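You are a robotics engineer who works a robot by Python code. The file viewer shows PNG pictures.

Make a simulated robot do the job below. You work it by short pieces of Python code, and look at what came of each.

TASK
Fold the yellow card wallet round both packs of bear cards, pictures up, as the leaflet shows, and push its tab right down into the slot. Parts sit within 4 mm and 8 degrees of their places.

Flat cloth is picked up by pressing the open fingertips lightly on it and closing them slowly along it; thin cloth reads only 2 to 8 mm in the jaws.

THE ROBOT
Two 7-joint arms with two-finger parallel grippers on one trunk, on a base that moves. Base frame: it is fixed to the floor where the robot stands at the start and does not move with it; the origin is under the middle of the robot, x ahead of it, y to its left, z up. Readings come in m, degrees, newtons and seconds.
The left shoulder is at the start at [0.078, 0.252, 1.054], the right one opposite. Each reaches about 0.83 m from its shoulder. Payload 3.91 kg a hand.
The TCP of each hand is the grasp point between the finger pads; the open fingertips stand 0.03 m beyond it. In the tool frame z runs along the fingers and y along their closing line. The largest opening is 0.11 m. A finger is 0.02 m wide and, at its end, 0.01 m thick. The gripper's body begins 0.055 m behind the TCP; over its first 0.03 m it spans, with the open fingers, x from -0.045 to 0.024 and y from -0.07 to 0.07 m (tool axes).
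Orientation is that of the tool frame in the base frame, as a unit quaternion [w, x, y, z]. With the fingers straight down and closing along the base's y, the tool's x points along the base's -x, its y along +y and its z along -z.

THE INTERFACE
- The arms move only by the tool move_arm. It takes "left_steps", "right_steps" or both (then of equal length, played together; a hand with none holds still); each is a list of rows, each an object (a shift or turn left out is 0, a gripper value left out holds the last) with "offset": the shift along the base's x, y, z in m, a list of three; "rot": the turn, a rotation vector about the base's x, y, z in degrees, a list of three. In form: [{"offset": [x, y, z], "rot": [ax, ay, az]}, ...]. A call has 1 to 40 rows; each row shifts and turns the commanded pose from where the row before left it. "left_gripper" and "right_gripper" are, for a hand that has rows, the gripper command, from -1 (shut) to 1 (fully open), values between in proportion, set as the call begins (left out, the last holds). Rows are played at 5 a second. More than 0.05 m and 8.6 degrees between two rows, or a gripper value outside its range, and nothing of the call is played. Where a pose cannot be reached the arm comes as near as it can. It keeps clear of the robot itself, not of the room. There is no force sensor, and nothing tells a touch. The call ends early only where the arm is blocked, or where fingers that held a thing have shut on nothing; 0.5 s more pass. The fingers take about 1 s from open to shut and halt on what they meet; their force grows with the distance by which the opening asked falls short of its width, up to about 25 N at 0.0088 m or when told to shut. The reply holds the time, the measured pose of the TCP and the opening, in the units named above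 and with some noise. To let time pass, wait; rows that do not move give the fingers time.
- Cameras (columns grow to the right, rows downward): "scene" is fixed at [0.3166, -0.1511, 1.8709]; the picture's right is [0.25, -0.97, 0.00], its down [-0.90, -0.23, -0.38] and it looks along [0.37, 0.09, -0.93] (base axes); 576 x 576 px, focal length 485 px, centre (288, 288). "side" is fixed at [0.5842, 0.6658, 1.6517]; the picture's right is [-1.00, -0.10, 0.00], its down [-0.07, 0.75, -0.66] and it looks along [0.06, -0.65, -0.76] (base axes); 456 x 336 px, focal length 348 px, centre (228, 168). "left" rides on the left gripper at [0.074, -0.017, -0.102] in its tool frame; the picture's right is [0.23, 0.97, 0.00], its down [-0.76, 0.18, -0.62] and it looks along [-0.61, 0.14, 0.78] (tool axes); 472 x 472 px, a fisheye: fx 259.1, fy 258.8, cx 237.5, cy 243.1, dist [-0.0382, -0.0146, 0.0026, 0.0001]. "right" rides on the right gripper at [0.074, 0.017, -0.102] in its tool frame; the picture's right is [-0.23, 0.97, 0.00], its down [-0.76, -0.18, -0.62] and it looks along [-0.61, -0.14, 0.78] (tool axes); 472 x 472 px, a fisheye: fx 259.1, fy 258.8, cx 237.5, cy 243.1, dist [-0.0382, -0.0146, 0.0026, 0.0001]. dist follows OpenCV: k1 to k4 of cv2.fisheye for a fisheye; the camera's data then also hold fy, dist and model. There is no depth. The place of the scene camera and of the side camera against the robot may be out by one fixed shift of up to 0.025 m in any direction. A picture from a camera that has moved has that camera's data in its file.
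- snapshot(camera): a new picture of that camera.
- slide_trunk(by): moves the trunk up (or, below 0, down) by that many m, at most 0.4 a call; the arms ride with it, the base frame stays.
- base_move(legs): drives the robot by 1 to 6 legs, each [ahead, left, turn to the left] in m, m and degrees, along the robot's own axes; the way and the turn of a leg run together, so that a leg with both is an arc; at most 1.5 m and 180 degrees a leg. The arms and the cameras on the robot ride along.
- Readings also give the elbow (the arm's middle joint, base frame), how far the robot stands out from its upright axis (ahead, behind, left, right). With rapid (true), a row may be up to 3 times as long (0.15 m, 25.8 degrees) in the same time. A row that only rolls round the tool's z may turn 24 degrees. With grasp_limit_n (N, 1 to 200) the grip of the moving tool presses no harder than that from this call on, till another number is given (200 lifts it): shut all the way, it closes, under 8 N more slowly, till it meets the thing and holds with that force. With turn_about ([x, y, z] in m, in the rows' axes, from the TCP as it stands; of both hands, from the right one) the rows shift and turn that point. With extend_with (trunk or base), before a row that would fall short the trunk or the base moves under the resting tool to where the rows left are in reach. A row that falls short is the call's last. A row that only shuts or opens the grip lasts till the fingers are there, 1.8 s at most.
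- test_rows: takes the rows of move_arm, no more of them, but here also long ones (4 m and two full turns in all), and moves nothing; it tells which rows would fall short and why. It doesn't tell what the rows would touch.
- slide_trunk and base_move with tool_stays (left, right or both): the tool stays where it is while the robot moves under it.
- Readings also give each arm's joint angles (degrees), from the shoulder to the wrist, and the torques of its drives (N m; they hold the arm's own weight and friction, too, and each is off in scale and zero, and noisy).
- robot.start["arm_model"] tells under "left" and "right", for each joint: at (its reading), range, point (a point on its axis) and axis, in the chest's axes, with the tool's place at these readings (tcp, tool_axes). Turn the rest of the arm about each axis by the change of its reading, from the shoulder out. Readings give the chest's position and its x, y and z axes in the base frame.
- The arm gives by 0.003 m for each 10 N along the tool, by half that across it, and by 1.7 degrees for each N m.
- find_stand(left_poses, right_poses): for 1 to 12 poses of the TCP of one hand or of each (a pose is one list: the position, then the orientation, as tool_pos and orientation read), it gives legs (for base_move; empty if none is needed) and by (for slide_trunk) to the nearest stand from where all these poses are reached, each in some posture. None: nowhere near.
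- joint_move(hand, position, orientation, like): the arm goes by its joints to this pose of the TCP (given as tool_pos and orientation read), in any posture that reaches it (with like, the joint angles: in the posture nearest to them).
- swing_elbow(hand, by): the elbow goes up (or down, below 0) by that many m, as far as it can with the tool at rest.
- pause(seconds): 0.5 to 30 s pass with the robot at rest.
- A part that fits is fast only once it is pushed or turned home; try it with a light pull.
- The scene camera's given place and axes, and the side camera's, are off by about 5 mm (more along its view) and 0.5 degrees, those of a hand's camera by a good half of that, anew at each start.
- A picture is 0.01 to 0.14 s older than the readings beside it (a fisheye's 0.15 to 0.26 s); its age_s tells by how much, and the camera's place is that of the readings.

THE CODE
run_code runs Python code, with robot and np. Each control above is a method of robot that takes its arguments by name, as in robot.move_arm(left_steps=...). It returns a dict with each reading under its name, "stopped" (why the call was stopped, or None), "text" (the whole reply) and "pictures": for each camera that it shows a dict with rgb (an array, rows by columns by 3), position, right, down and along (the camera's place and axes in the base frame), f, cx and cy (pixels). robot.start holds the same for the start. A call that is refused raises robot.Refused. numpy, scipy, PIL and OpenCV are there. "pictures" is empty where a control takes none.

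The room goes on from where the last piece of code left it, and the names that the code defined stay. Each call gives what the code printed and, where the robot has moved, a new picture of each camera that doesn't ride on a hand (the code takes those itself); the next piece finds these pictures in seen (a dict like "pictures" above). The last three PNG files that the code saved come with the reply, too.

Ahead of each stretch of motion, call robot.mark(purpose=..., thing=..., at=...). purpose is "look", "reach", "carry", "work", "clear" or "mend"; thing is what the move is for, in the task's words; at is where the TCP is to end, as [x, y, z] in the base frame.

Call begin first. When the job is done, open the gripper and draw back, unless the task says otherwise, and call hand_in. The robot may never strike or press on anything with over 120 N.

Request:
begin()

```text
The code runs in /workdir/runs/start0.
clock: 0.0
left_tool_pos: [0.3902, 0.1884, 1.0875]
left_orientation: [0.0, -0.001, 1.0, -0.002]
left_gripper_width: 0.11
left_joint angles: [143.7, 44.2, -72.2, 116.7, 119.7, -110.5, 80.6]
left_joint torques: [15.64, -2.21, 6.43, -2.79, -0.03, 0.08, 0.02]
left_elbow: [0.3176, 0.4628, 1.1577]
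right_tool_pos: [0.4238, -0.0813, 1.0867]
right_orientation: [-0.001, 0.0, 1.0, 0.001]
right_gripper_width: 0.1101
right_joint angles: [135.6, 22.5, -65.3, 103.1, -70.0, 115.2, -92.2]
right_joint torques: [16.71, 0.02, 6.28, -1.46, -0.07, 0.03, 0.04]
right_elbow: [0.3856, -0.3525, 1.1348]
trunk travel left (down, up): [-0.316, 0.198]
robot x, y, heading: [-0.0002, -0.0005, 0.1]
stands out: [0.479, 0.313, 0.535, 0.424]
chest position: [0.0618, 0.0002, 1.0647]
chest axes: [[0.8409, 0.0, -0.5411], [0.0, 1.0, 0.0], [0.5411, 0.0, 0.8409]]
at 0 s; pictures: scene, side
```

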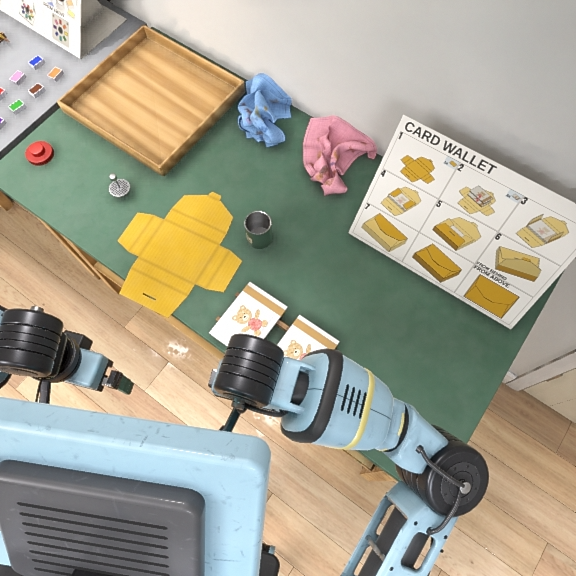

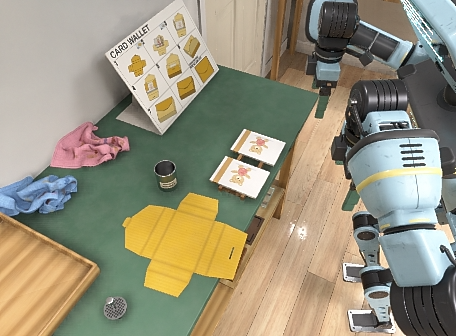

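```python
from PIL import Image
import cv2, os
print(robot.start.keys())
P=robot.start['pictures']
for k,v in P.items():
    print(k,{a:(b if a!='rgb' else b.shape) for a,b in v.items()})
def crop(p,box,s,name):
    im=Image.fromarray(p['rgb'] if isinstance(p,dict) else p).crop(box)
    im=im.resize((int(im.width*s),int(im.height*s)),Image.LANCZOS); im.save(name)
crop(P['scene'],(340,105,576,340),5,'a.png')
crop(P['scene'],(100,170,350,380),4.5,'b.png')
crop(P['side'],(100,110,320,310),5,'c.png')
print(robot.start['arm_model'])
```

```text
dict_keys(['stopped', 'text', 'clock', 'left_tool_pos', 'left_orientation', 'left_gripper_width', 'left_joint angles', 'left_joint torques', 'left_elbow', 'right_tool_pos', 'right_orientation', 'right_gripper_width', 'right_joint angles', 'right_joint torques', 'right_elbow', 'trunk travel left (down, up)', 'robot x, y, heading', 'stands out', 'chest position', 'chest axes', 'pictures', 'arm_model'])
scene {'position': array([ 0.3166, -0.1511,  1.8709]), 'right': array([ 0.246 , -0.9693,  0.    ]), 'down': array([-0.8967, -0.2276, -0.3796]), 'along': array([ 0.3679,  0.0934, -0.9252]), 'f': 485.4, 'cx': 288.0, 'cy': 288.0, 'age_s': 0.026, 'rgb': (576, 576, 3)}
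right {'position': array([ 0.3512, -0.0653,  1.1892]), 'right': array([ 2.267e-01,  9.740e-01, -2.000e-04]), 'down': array([ 0.7623, -0.1773,  0.6224]), 'along': array([ 0.6061, -0.1412, -0.7827]), 'f': 259.1, 'cx': 237.5, 'cy': 243.1, 'fy': 258.8, 'dist': array([-0.0382, -0.0146,  0.0026,  0.0001]), 'model': 'fisheye', 'age_s': 0.166, 'rgb': (472, 472, 3)}
left {'position': array([0.3149, 0.1724, 1.1893]), 'right': array([-2.284e-01,  9.736e-01, -9.000e-04]), 'down': array([0.7617, 0.1792, 0.6226]), 'along': array([ 0.6064,  0.1416, -0.7825]), 'f': 259.1, 'cx': 237.5, 'cy': 243.1, 'fy': 258.8, 'dist': array([-0.0382, -0.0146,  0.0026,  0.0001]), 'model': 'fisheye', 'age_s': 0.181, 'rgb': (472, 472, 3)}
side {'position': array([0.5842, 0.6658, 1.6517]), 'right': array([-0.9953, -0.0972,  0.    ]), 'down': array([-0.0734,  0.7514, -0.6558]), 'along': array([ 0.0638, -0.6527, -0.755 ]), 'f': 347.7, 'cx': 228.0, 'cy': 168.0, 'age_s': 0.033, 'rgb': (336, 456, 3)}
{'left': {'at': [143.72, 44.2, -72.22, 116.74, 119.71, -110.51, 80.58], 'range': [[-66.0, 170.0], [-23.0, 147.0], [-147.0, 147.0], [2.0, 144.0], [-164.0, 164.0], [-115.0, 115.0], [-172.0, 172.0]], 'point': [[0.02, 0.182, 0.0], [0.02, 0.252, 0.0], [0.0624, 0.3216, 0.0577], [0.1656, 0.4635, 0.2138], [0.1731, 0.3822, 0.2762], [0.1605, 0.1893, 0.3554], [0.1903, 0.1893, 0.3092]], 'axis': [[0.0, -1.0, 0.0], [-0.8061, 0.0, 0.5918], [-0.4242, -0.6972, -0.5779], [0.8936, -0.2189, -0.3919], [0.0599, 0.9234, -0.3792], [-0.8292, -0.1655, -0.5339], [-0.5415, 0.001, 0.8407]], 'slides': [False, False, False, False, False, False, False], 'tcp': [0.2634, 0.1891, 0.1957], 'tool_axes': [[-0.8407, -0.0017, -0.5415], [-0.0009, 1.0, -0.0018], [0.5415, -0.001, -0.8407]]}, 'right': {'at': [135.6, 22.53, -65.33, 103.15, -69.96, 115.16, -92.22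], 'range': [[-66.0, 170.0], [-23.0, 147.0], [-147.0, 147.0], [2.0, 144.0], [-164.0, 164.0], [-115.0, 115.0], [-172.0, 172.0]], 'point': [[0.02, -0.182, 0.0], [0.02, -0.252, 0.0], [0.0845, -0.2903, 0.0659], [0.2335, -0.3544, 0.2358], [0.2323, -0.2709, 0.2958], [0.1905, -0.0819, 0.3745], [0.2203, -0.082, 0.3282]], 'axis': [[0.0, -1.0, 0.0], [0.7144, 0.0, -0.6997], [0.6463, -0.3832, 0.6599], [-0.7611, -0.3855, 0.5216], [-0.2, 0.9045, 0.3765], [-0.8405, 0.0391, -0.5405], [0.5409, -0.0003, -0.8411]], 'slides': [False, False, False, False, False, False, False], 'tcp': [0.2933, -0.082, 0.2147], 'tool_axes': [[-0.8411, 0.0004, -0.5409], [0.0005, 1.0, 0.0], [0.5409, -0.0003, -0.8411]]}}
at 0 s; pictures: a.png, b.png, c.png
```

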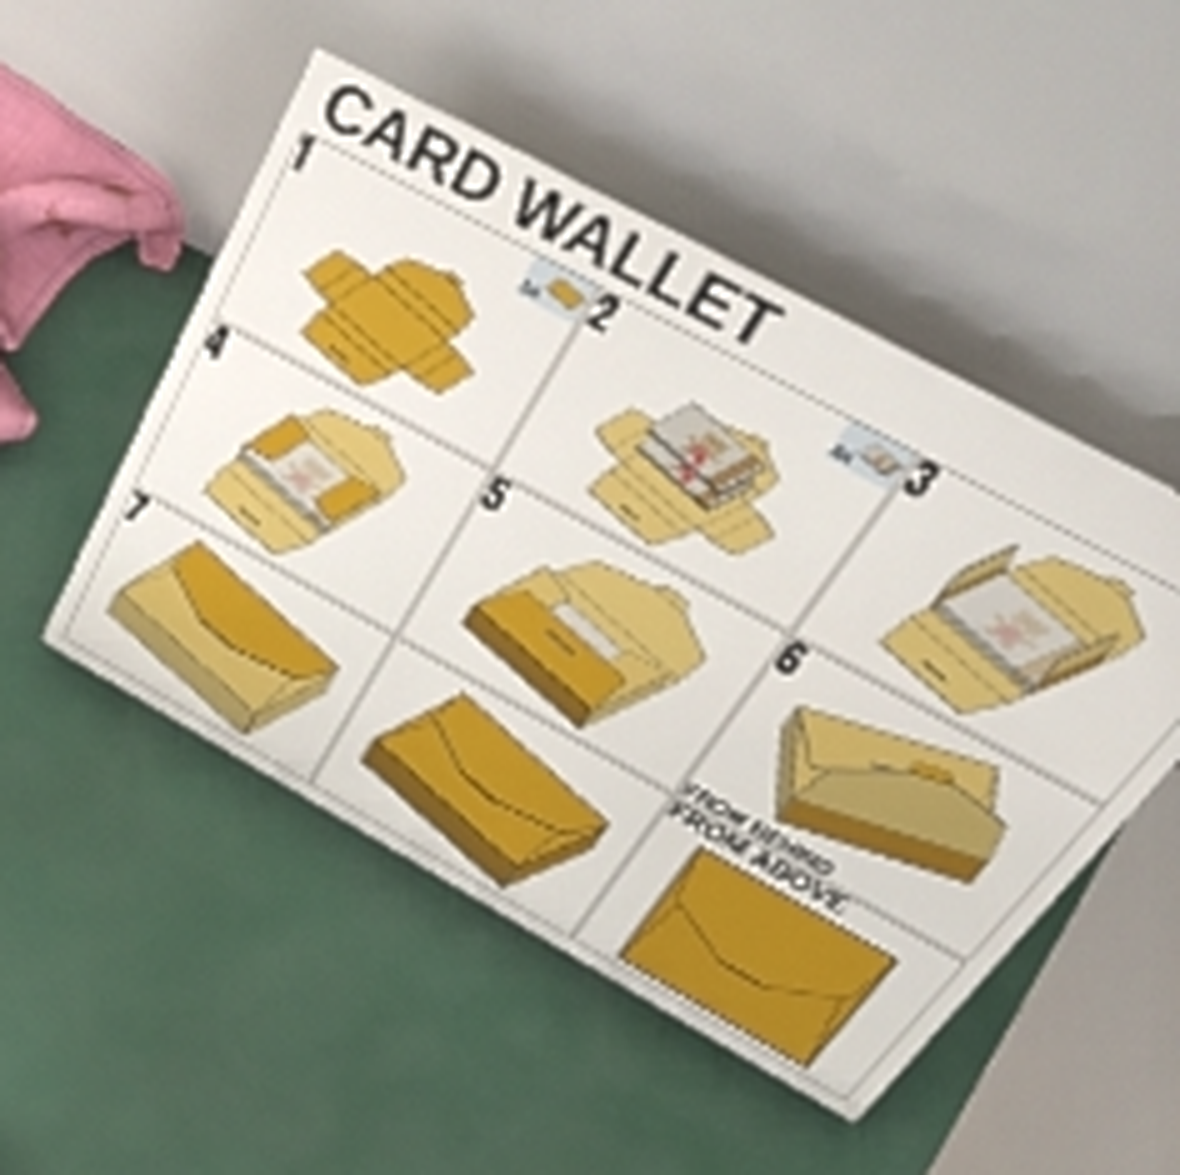

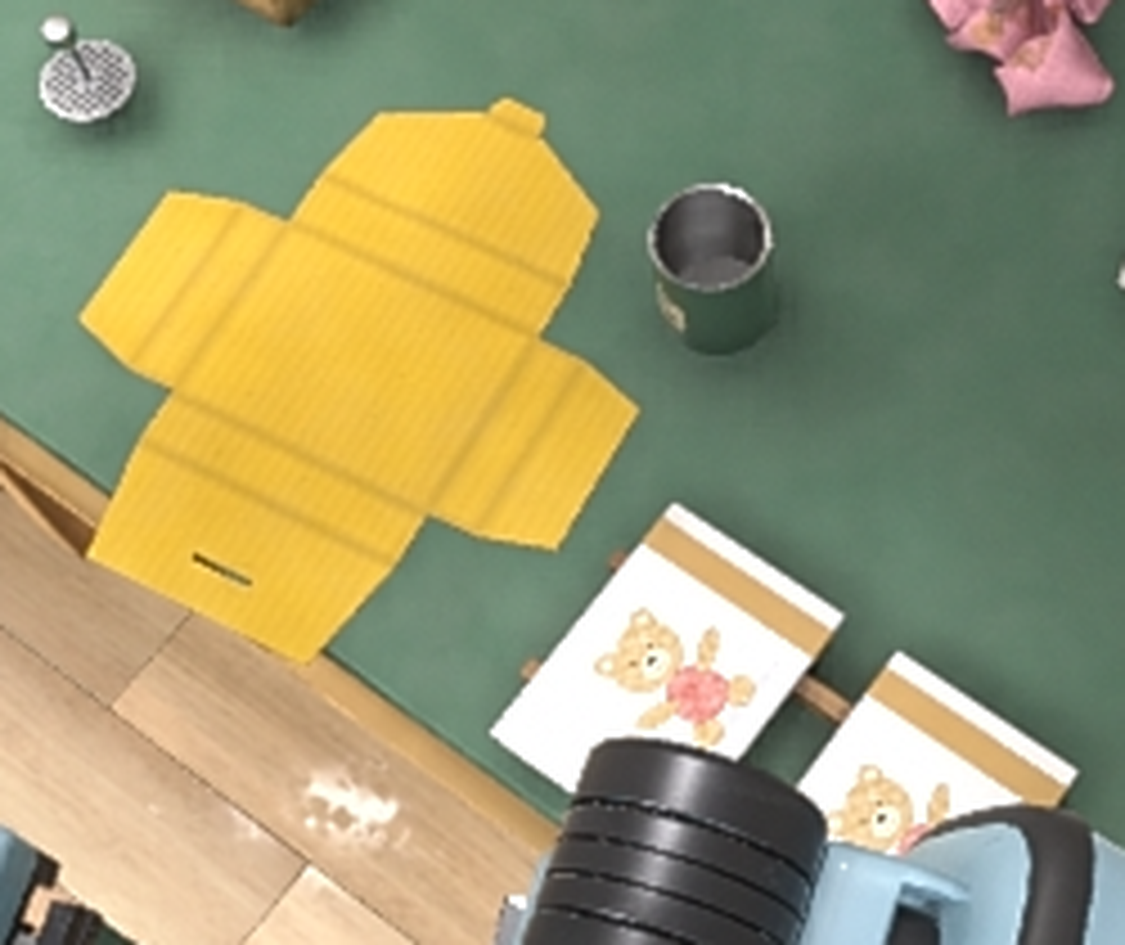

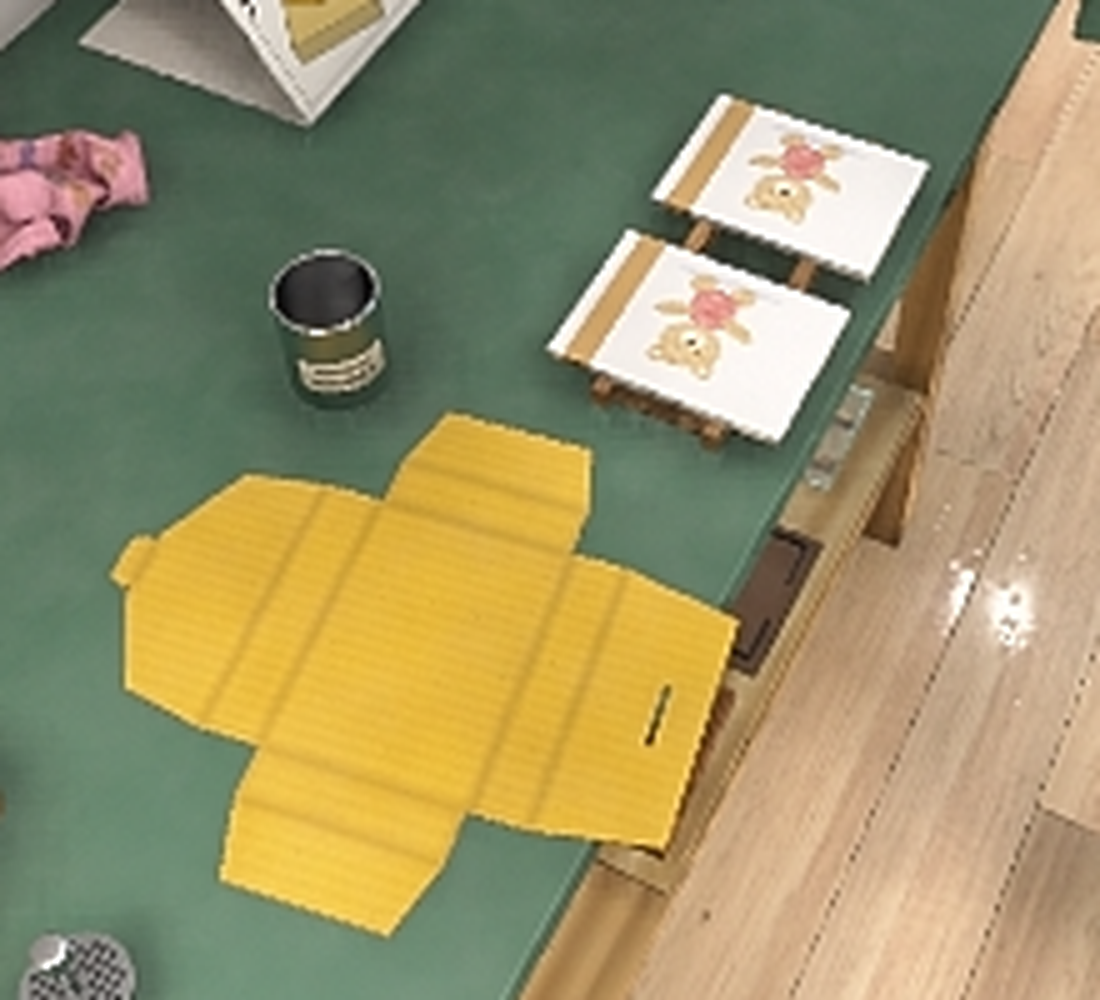

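```python
def snap(cam,n=1):
    acc=[];
    for i in range(n):
        r=robot.snapshot(camera=cam); p=r['pictures'][cam]; acc.append(p['rgb'].astype(np.float32))
    p=dict(p); p['rgb']=np.clip(np.mean(acc,0)+.5,0,255).astype(np.uint8); p['flt']=np.mean(acc,0)
    return p
S0=snap('scene',8); D0=snap('side',8); L0=snap('left',3); R0=snap('right',3)
crop(L0,(0,0,472,472),2.2,'a.png'); crop(R0,(0,0,472,472),2.2,'b.png')
src=np.float32([[340+316/5,105+47/5],[340+1380/5,105+603/5],[340+853/5,105+1123/5],[340+42/5,105+638/5]])
H=cv2.getPerspectiveTransform(src,np.float32([[0,0],[1500,0],[1500,1100],[0,1100]]))
Image.fromarray(cv2.warpPerspective(S0['rgb'],H,(1500,1100),flags=cv2.INTER_LANCZOS4)).save('c.png')
print(robot.pause.__doc__)
```

```text
None
at 0 s; pictures: a.png, b.png, c.png
```

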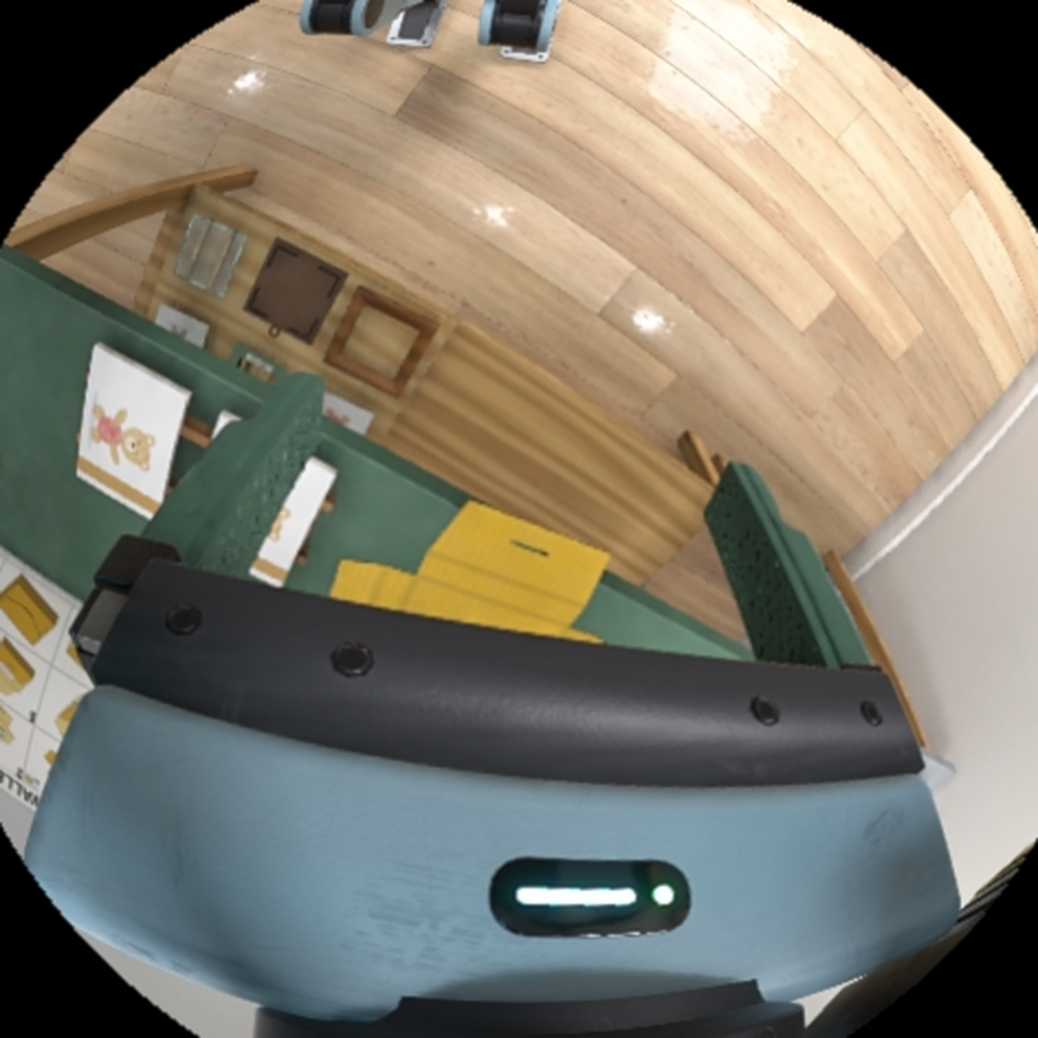

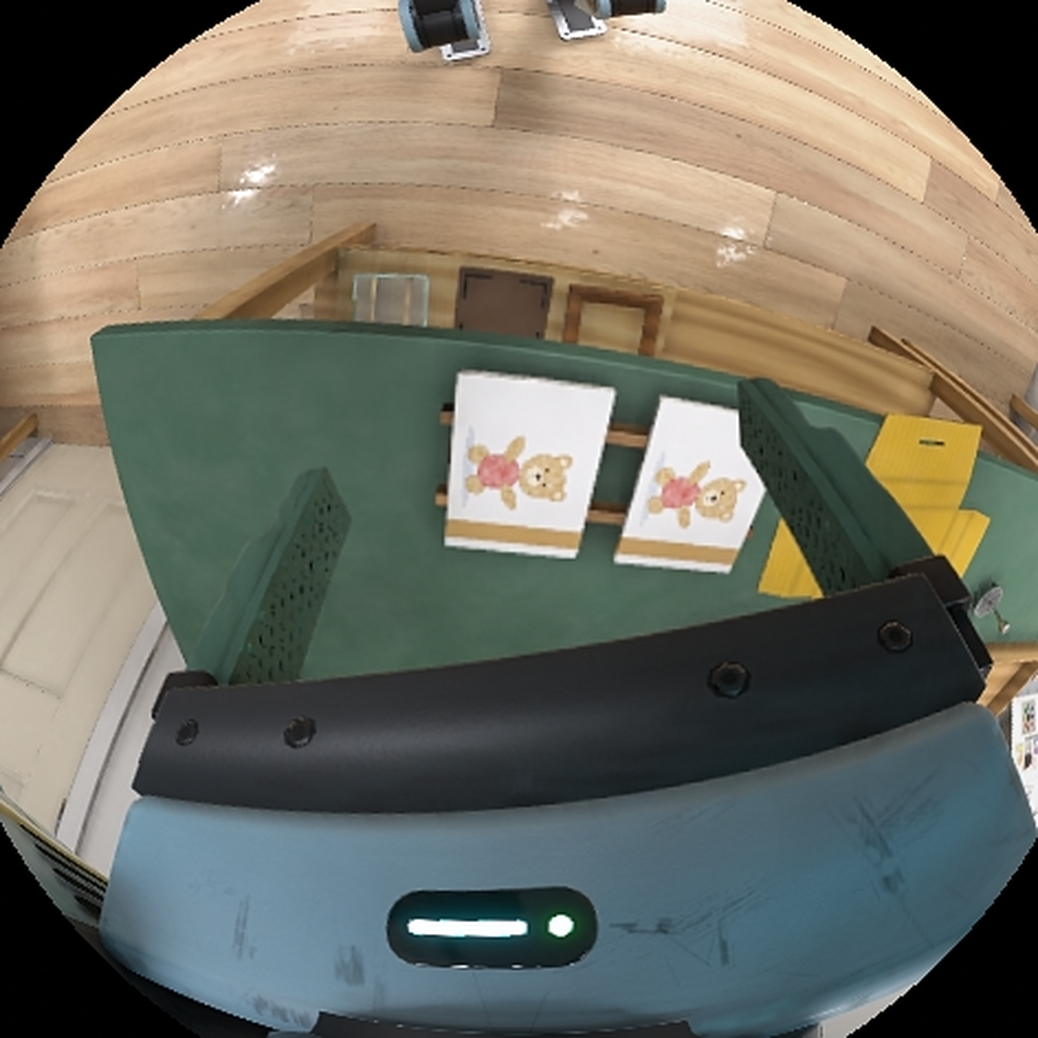

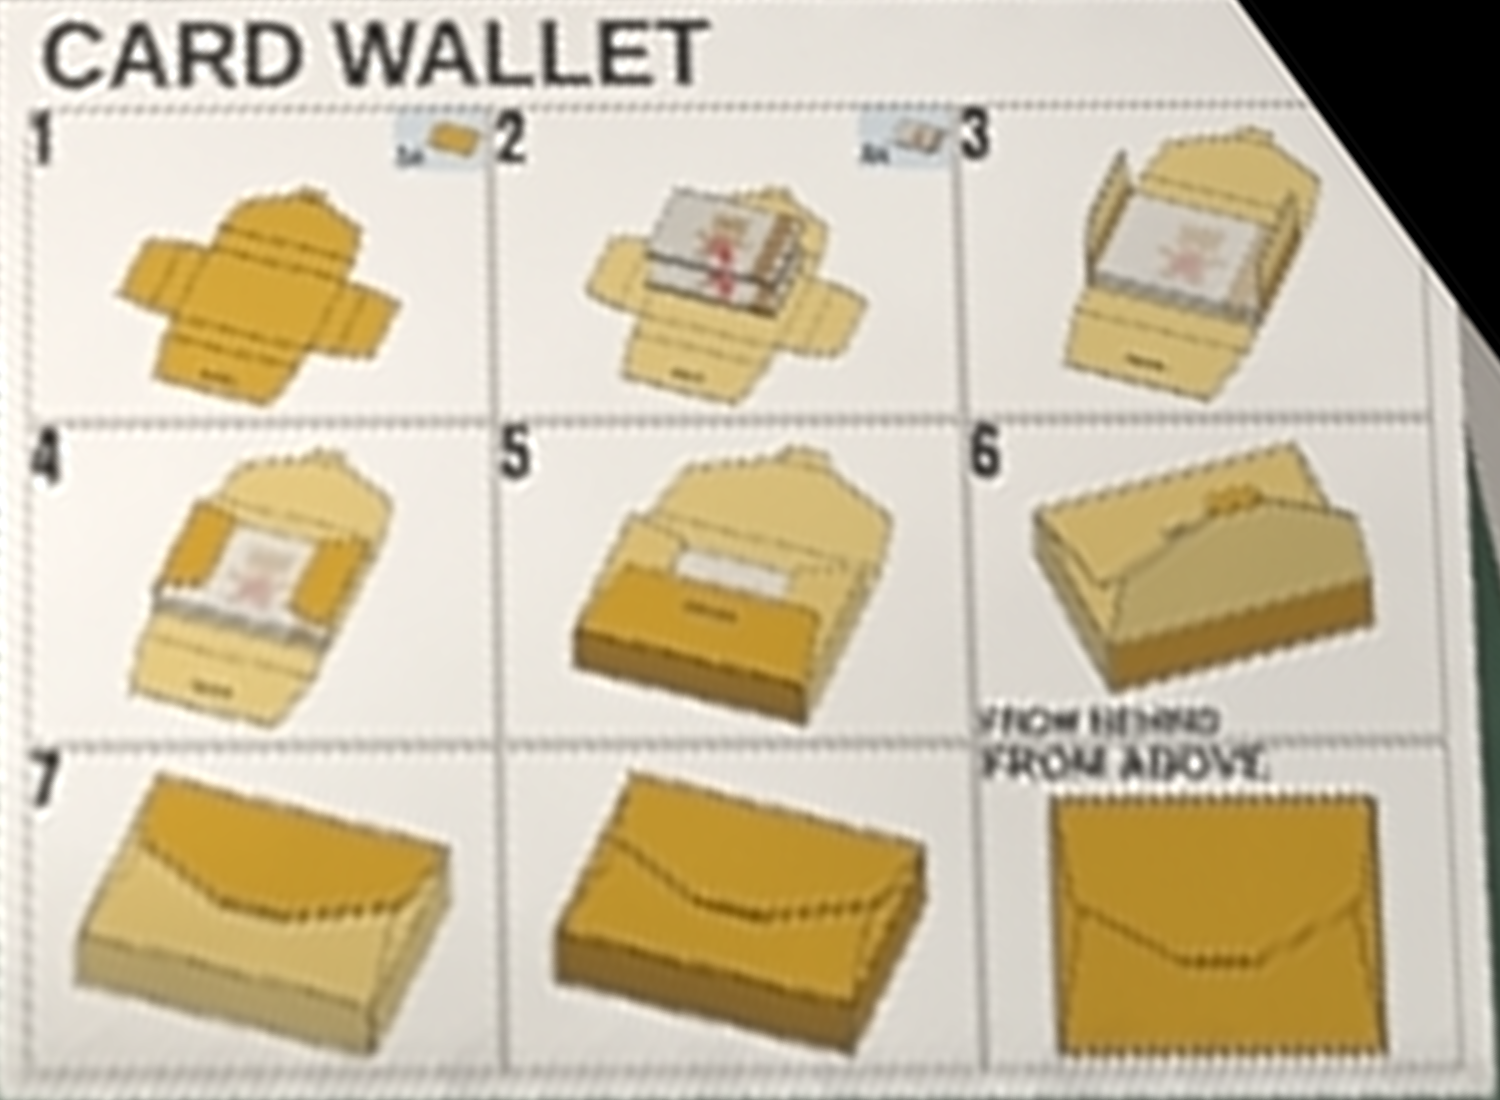

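```python
from scipy.spatial.transform import Rotation as Rot
from scipy.optimize import least_squares
np.set_printoptions(precision=4,suppress=True,linewidth=150)
def camR(p): return np.array([p['right'],p['down'],p['along']],float)
def proj(p,X):
    X=np.atleast_2d(np.asarray(X,float)); c=(X-np.array(p['position']))@camR(p).T
    if p.get('model')=='fisheye':
        r=np.hypot(c[:,0],c[:,1]); th=np.arctan2(r,c[:,2]); k=p['dist']
        td=th*(1+k[0]*th**2+k[1]*th**4+k[2]*th**6+k[3]*th**8); s=td/np.maximum(r,1e-12)
        return np.c_[p['cx']+p['f']*c[:,0]*s,p['cy']+p['fy']*c[:,1]*s]
    return np.c_[p['cx']+p['f']*c[:,0]/c[:,2],p['cy']+p['f']*c[:,1]/c[:,2]]
def ray(p,uv):
    u,v=uv
    if p.get('model')=='fisheye':
        x=(u-p['cx'])/p['f']; y=(v-p['cy'])/p['fy']; td=np.hypot(x,y); th=td; k=p['dist']
        for i in range(30): th=td/(1+k[0]*th**2+k[1]*th**4+k[2]*th**6+k[3]*th**8)
        d=np.array([x/td*np.sin(th),y/td*np.sin(th),np.cos(th)])
    else: d=np.array([(u-p['cx'])/p['f'],(v-p['cy'])/p['f'],1.])
    d=d@camR(p); return np.array(p['position'],float),d/np.linalg.norm(d)
def onz(p,uv,z):
    o,d=ray(p,uv); return o+d*(z-o[2])/d[2]
def tri(obs):
    A=np.zeros((3,3));b=np.zeros(3)
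    for p,uv in obs:
        o,d=ray(p,uv); M=np.eye(3)-np.outer(d,d); A+=M;b+=M@o
    X=np.linalg.solve(A,b); return X,[np.round(proj(p,X)[0]-uv,1) for p,uv in obs]
sc=lambda x,y:(100+x/4.5,170+y/4.5)
sd=lambda x,y:(100+x/5,110+y/5)
h=lambda x,y:(x/2.2,y/2.2)
pts={'frontL':[(S0,sc(87,556)),(D0,sd(667,849)),(L0,h(609,553)),(R0,h(981,425))],
'frontR':[(S0,sc(306,663)),(D0,sd(739,622)),(L0,h(470,501)),(R0,h(887,415))],
'RflapN':[(S0,sc(556,549)),(D0,sd(592,451)),(L0,h(341,561))],
'RflapF':[(S0,sc(639,408)),(D0,sd(449,412)),(R0,h(759,592))],
'LflapN':[(S0,sc(79,318)),(D0,sd(389,937))],
'LflapF':[(S0,sc(168,191)),(D0,sd(220,879))],
'lidL':[(S0,sc(379,113)),(D0,sd(125,687))],
'lidR':[(S0,sc(599,213)),(D0,sd(245,475))],
'p1FL':[(S0,sc(673,503)),(D0,sd(547,348)),(R0,h(729,572))],
'p1FR':[(S0,sc(845,614)),(D0,sd(631,229)),(R0,h(614,562))],
'p1NL':[(S0,sc(490,734)),(D0,sd(778,441)),(L0,h(336,470))],
'p2FL':[(S0,sc(898,651)),(D0,sd(652,195)),(R0,h(577,557))],
'p2FR':[(S0,sc(1078,771)),(D0,sd(722,95)),(R0,h(444,545))],
}
for k,o in pts.items():
    print(k,*tri(o[:2]),'|',*tri(o))
    if len(o)==4: print('   hands',*tri(o[2:]))
print(tri([(L0,h(97,345)),(R0,h(458,374))]),tri([(L0,h(190,394)),(R0,h(615,391))]),tri([(L0,h(77,476)),(R0,h(444,545))]))
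```

```text
frontL [0.6103 0.3206 0.8483] [array([-1.5,  2.2]), array([-2.2, -1. ])] | [0.6076 0.3185 0.8274] [array([1.9, 6.8]), array([-1.1,  1.8]), array([1. , 4.4]), array([0.4, 2.7])]
   hands [0.5982 0.313  0.8288] [array([-0. ,  0.7]), array([-0.2, -0.6])]
frontR [0.5834 0.1943 0.8491] [array([-1.5,  2.3]), array([-2.1, -0.9])] | [0.5801 0.1912 0.8303] [array([1.3, 6.6]), array([-1. ,  1.8]), array([-0.5,  4.9]), array([1.2, 2.3])]
   hands [0.5763 0.1908 0.8244] [array([-0.1,  1.1]), array([-0.3, -1. ])]
RflapN [0.6723 0.0923 0.8488] [array([-1.1,  2. ]), array([-1.7, -0.8])] | [0.6711 0.0893 0.8325] [array([0.9, 5.4]), array([-1. ,  1.7]), array([-0.8,  5.7])]
RflapF [0.7575 0.0734 0.8498] [array([-1.,  2.]), array([-1.6, -0.8])] | [0.7572 0.0717 0.8355] [array([0.2, 4.9]), array([-1. ,  1.7]), array([0.3, 5.1])]
LflapN [0.7352 0.3748 0.8479] [array([-1.3,  2.3]), array([-2.4, -1.2])] | [0.7352 0.3748 0.8479] [array([-1.3,  2.3]), array([-2.4, -1.2])]
LflapF [0.8193 0.3561 0.849 ] [array([-1. ,  2.1]), array([-2.1, -1. ])] | [0.8193 0.3561 0.849 ] [array([-1. ,  2.1]), array([-2.1, -1. ])]
lidL [0.8939 0.2618 0.8484] [array([-0.9,  2.3]), array([-2.1, -1.1])] | [0.8939 0.2618 0.8484] [array([-0.9,  2.3]), array([-2.1, -1.1])]
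lidR [0.8643 0.1269 0.8481] [array([-0.8,  2. ]), array([-1.6, -0.8])] | [0.8643 0.1269 0.8481] [array([-0.8,  2. ]), array([-1.6, -0.8])]
p1FL [0.7035 0.0378 0.8704] [array([-0.9,  1.7]), array([-1.3, -0.6])] | [0.7027 0.0351 0.8556] [array([0.7, 4.8]), array([-0.7,  1.8]), array([0.8, 5.7])]
p1FR [ 0.6656 -0.0594  0.8724] [array([-1.1,  2.3]), array([-1.6, -0.8])] | [ 0.664  -0.0625  0.8589] [array([0. , 5.3]), array([-1. ,  1.5]), array([0.6, 6.1])]
p1NL [0.5674 0.0901 0.8687] [array([-1.1,  1.8]), array([-1.5, -0.6])] | [0.5636 0.0872 0.853 ] [array([0.8, 5.8]), array([-0.4,  1.9]), array([-1.2,  7.8])]
p2FL [ 0.6545 -0.0891  0.8723] [array([-0.9,  1.9]), array([-1.3, -0.6])] | [ 0.6525 -0.0917  0.859 ] [array([-0.2,  4.9]), array([-0.6,  1.8]), array([-0. ,  6.6])]
p2FR [ 0.6173 -0.1857  0.8716] [array([-1.,  2.]), array([-1.3, -0.6])] | [ 0.6152 -0.1888  0.8597] [array([-0.3,  4.8]), array([-0.7,  1.5]), array([0., 6.])]
(array([ 0.4792, -0.1397,  0.8368]), [array([-0. ,  1.2]), array([-0.5, -1.3])]) (array([ 0.5133, -0.0402,  0.8397]), [array([-0.1,  1.3]), array([-0.4, -1.4])]) (array([ 0.6142, -0.1912,  0.8412]), [array([-0.1,  0.9]), array([-0.3, -1. ])])
at 0 s; pictures: none, as the robot has not moved
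```

```python
def rect(p,c,ang,z,hu,hv,res=0.0003,off=0.5):
    # picture up = u (far), picture left = v
    u=np.array([np.cos(np.radians(ang)),np.sin(np.radians(ang)),0]); v=np.array([-u[1],u[0],0])
    nu=int(round(2*hu/res)); nv=int(round(2*hv/res))
    U=hu-(np.arange(nu)+.5)*res; V=hv-(np.arange(nv)+.5)*res
    X=np.array([c[0],c[1],z])+U[:,None,None]*u+V[None,:,None]*v
    uv=proj(p,X.reshape(-1,3)).reshape(nu,nv,2).astype(np.float32)-off
    return cv2.remap(p['rgb'],uv[...,0],uv[...,1],cv2.INTER_CUBIC)
def grid(im,hu,hv,res,step=0.01):
    im=im.copy()
    for k in range(-int(hu/step),int(hu/step)+1):
        y=int(round((hu-k*step)/res)); cv2.line(im,(0,y),(10,y),(255,0,0),1); cv2.putText(im,str(int(round(k*step*1000))),(12,y+4),0,0.35,(255,0,0),1)
    for k in range(-int(hv/step),int(hv/step)+1):
        x=int(round((hv-k*step)/res)); cv2.line(im,(x,0),(x,10),(255,0,0),1); cv2.putText(im,str(int(round(k*step*1000))),(x-10,22),0,0.33,(255,0,0),1)
    return im
Image.fromarray(grid(rect(S0,(0.745,0.224),-12.3,0.8485,0.18,0.18),.18,.18,.0003)).save('a.png')
Image.fromarray(grid(rect(D0,(0.745,0.224),-12.3,0.8485,0.18,0.18),.18,.18,.0003)).save('b.png')
crop(R0,(180,150,370,280),7,'c.png')
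```

```text
at 0 s; pictures: a.png, b.png, c.png
```

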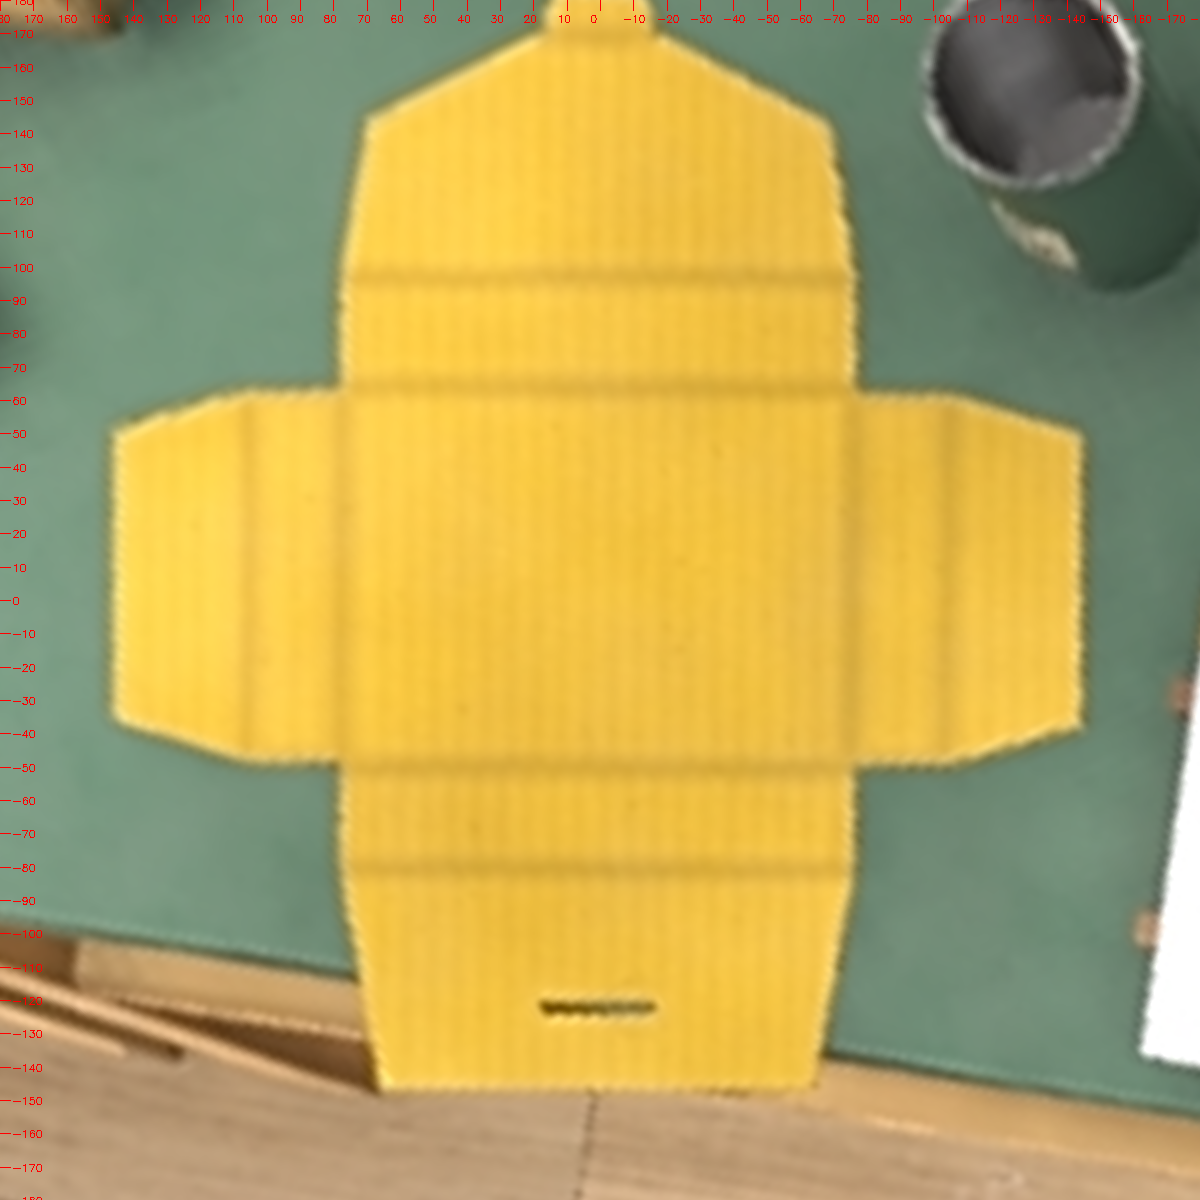

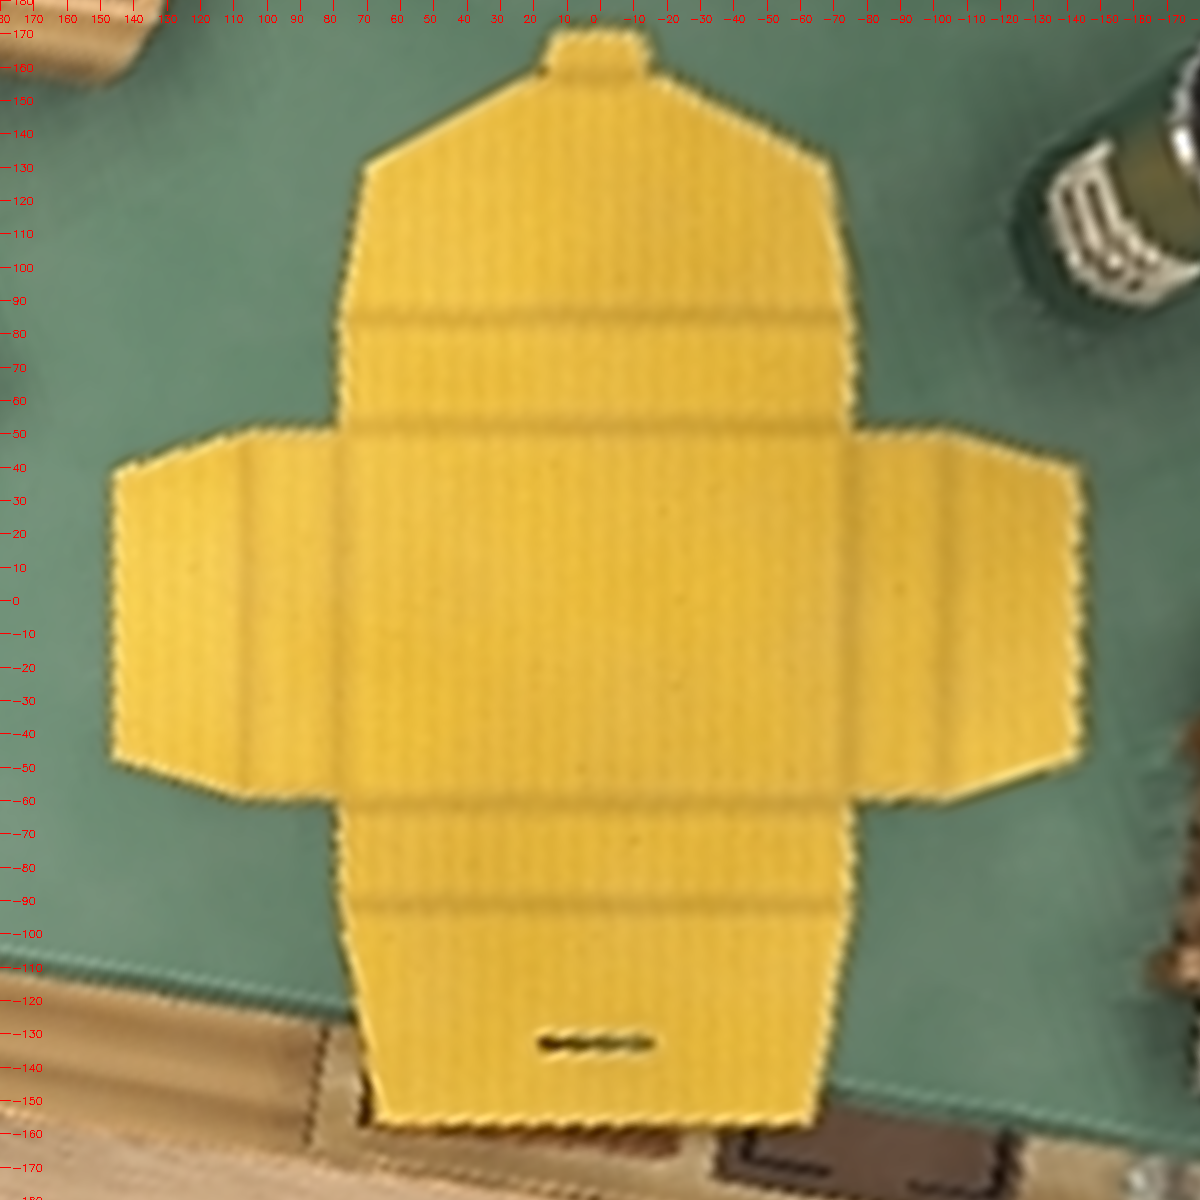

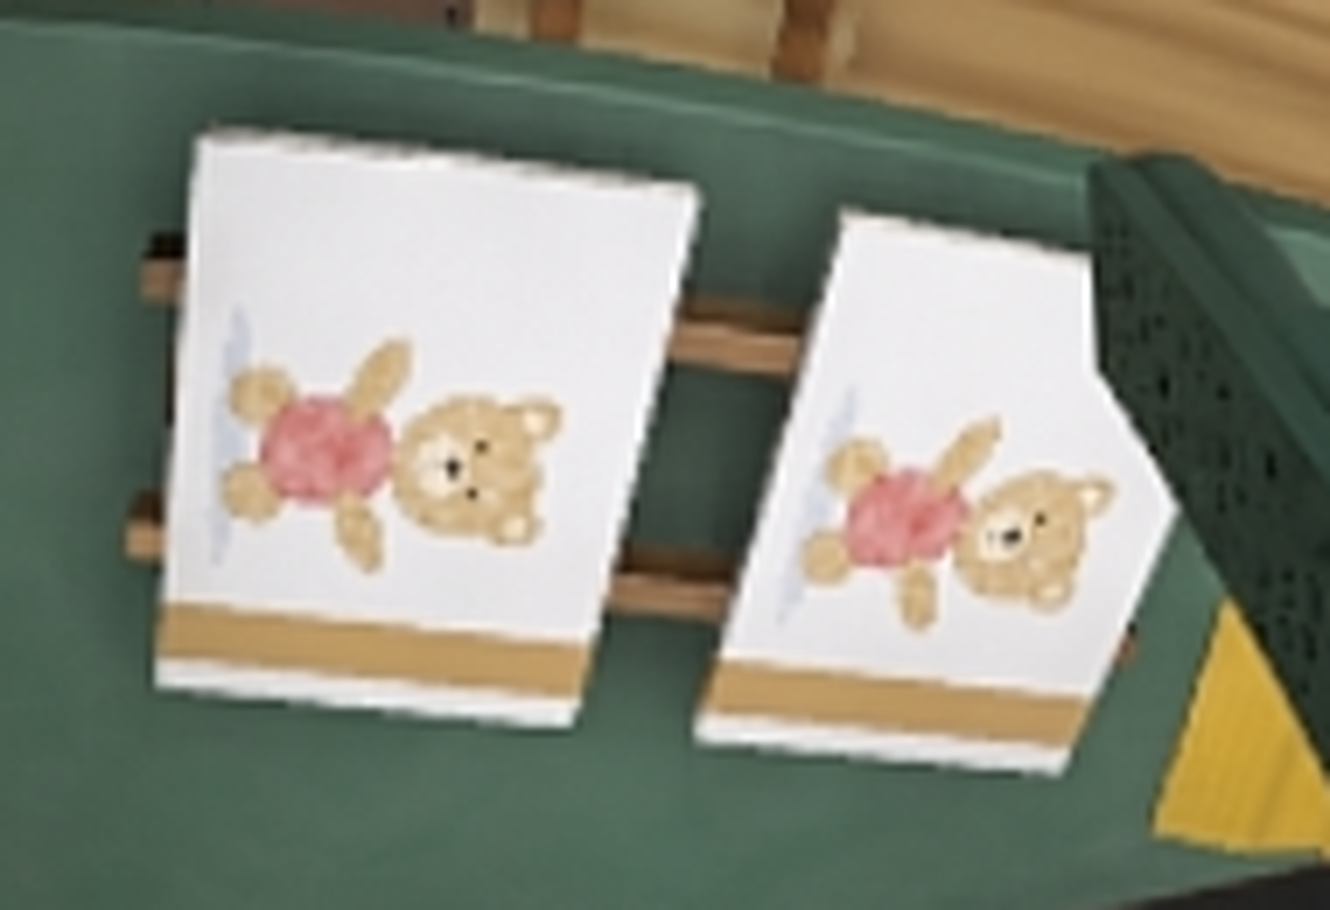

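```python
def bright(p,g=0.6): return (255*(p['rgb']/255.)**g).astype(np.uint8)
a=Image.fromarray(bright(R0)).crop((70,195,180,320)).resize((770,875),Image.LANCZOS)
b=Image.fromarray(bright(R0)).crop((320,160,430,285)).resize((770,875),Image.LANCZOS)
Image.fromarray(np.hstack([a,b])).save('a.png')
a=Image.fromarray(bright(L0)).crop((55,155,165,280)).resize((770,875),Image.LANCZOS)
b=Image.fromarray(bright(L0)).crop((300,195,410,320)).resize((770,875),Image.LANCZOS)
Image.fromarray(np.hstack([a,b])).save('b.png')
a=Image.fromarray(bright(D0)).crop((300,60,360,130)).resize((720,840),Image.LANCZOS)
b=Image.fromarray(bright(D0)).crop((320,160,380,230)).resize((720,840),Image.LANCZOS)
Image.fromarray(np.hstack([a,b])).save('c.png')
```

```text
at 0 s; pictures: a.png, b.png, c.png
```

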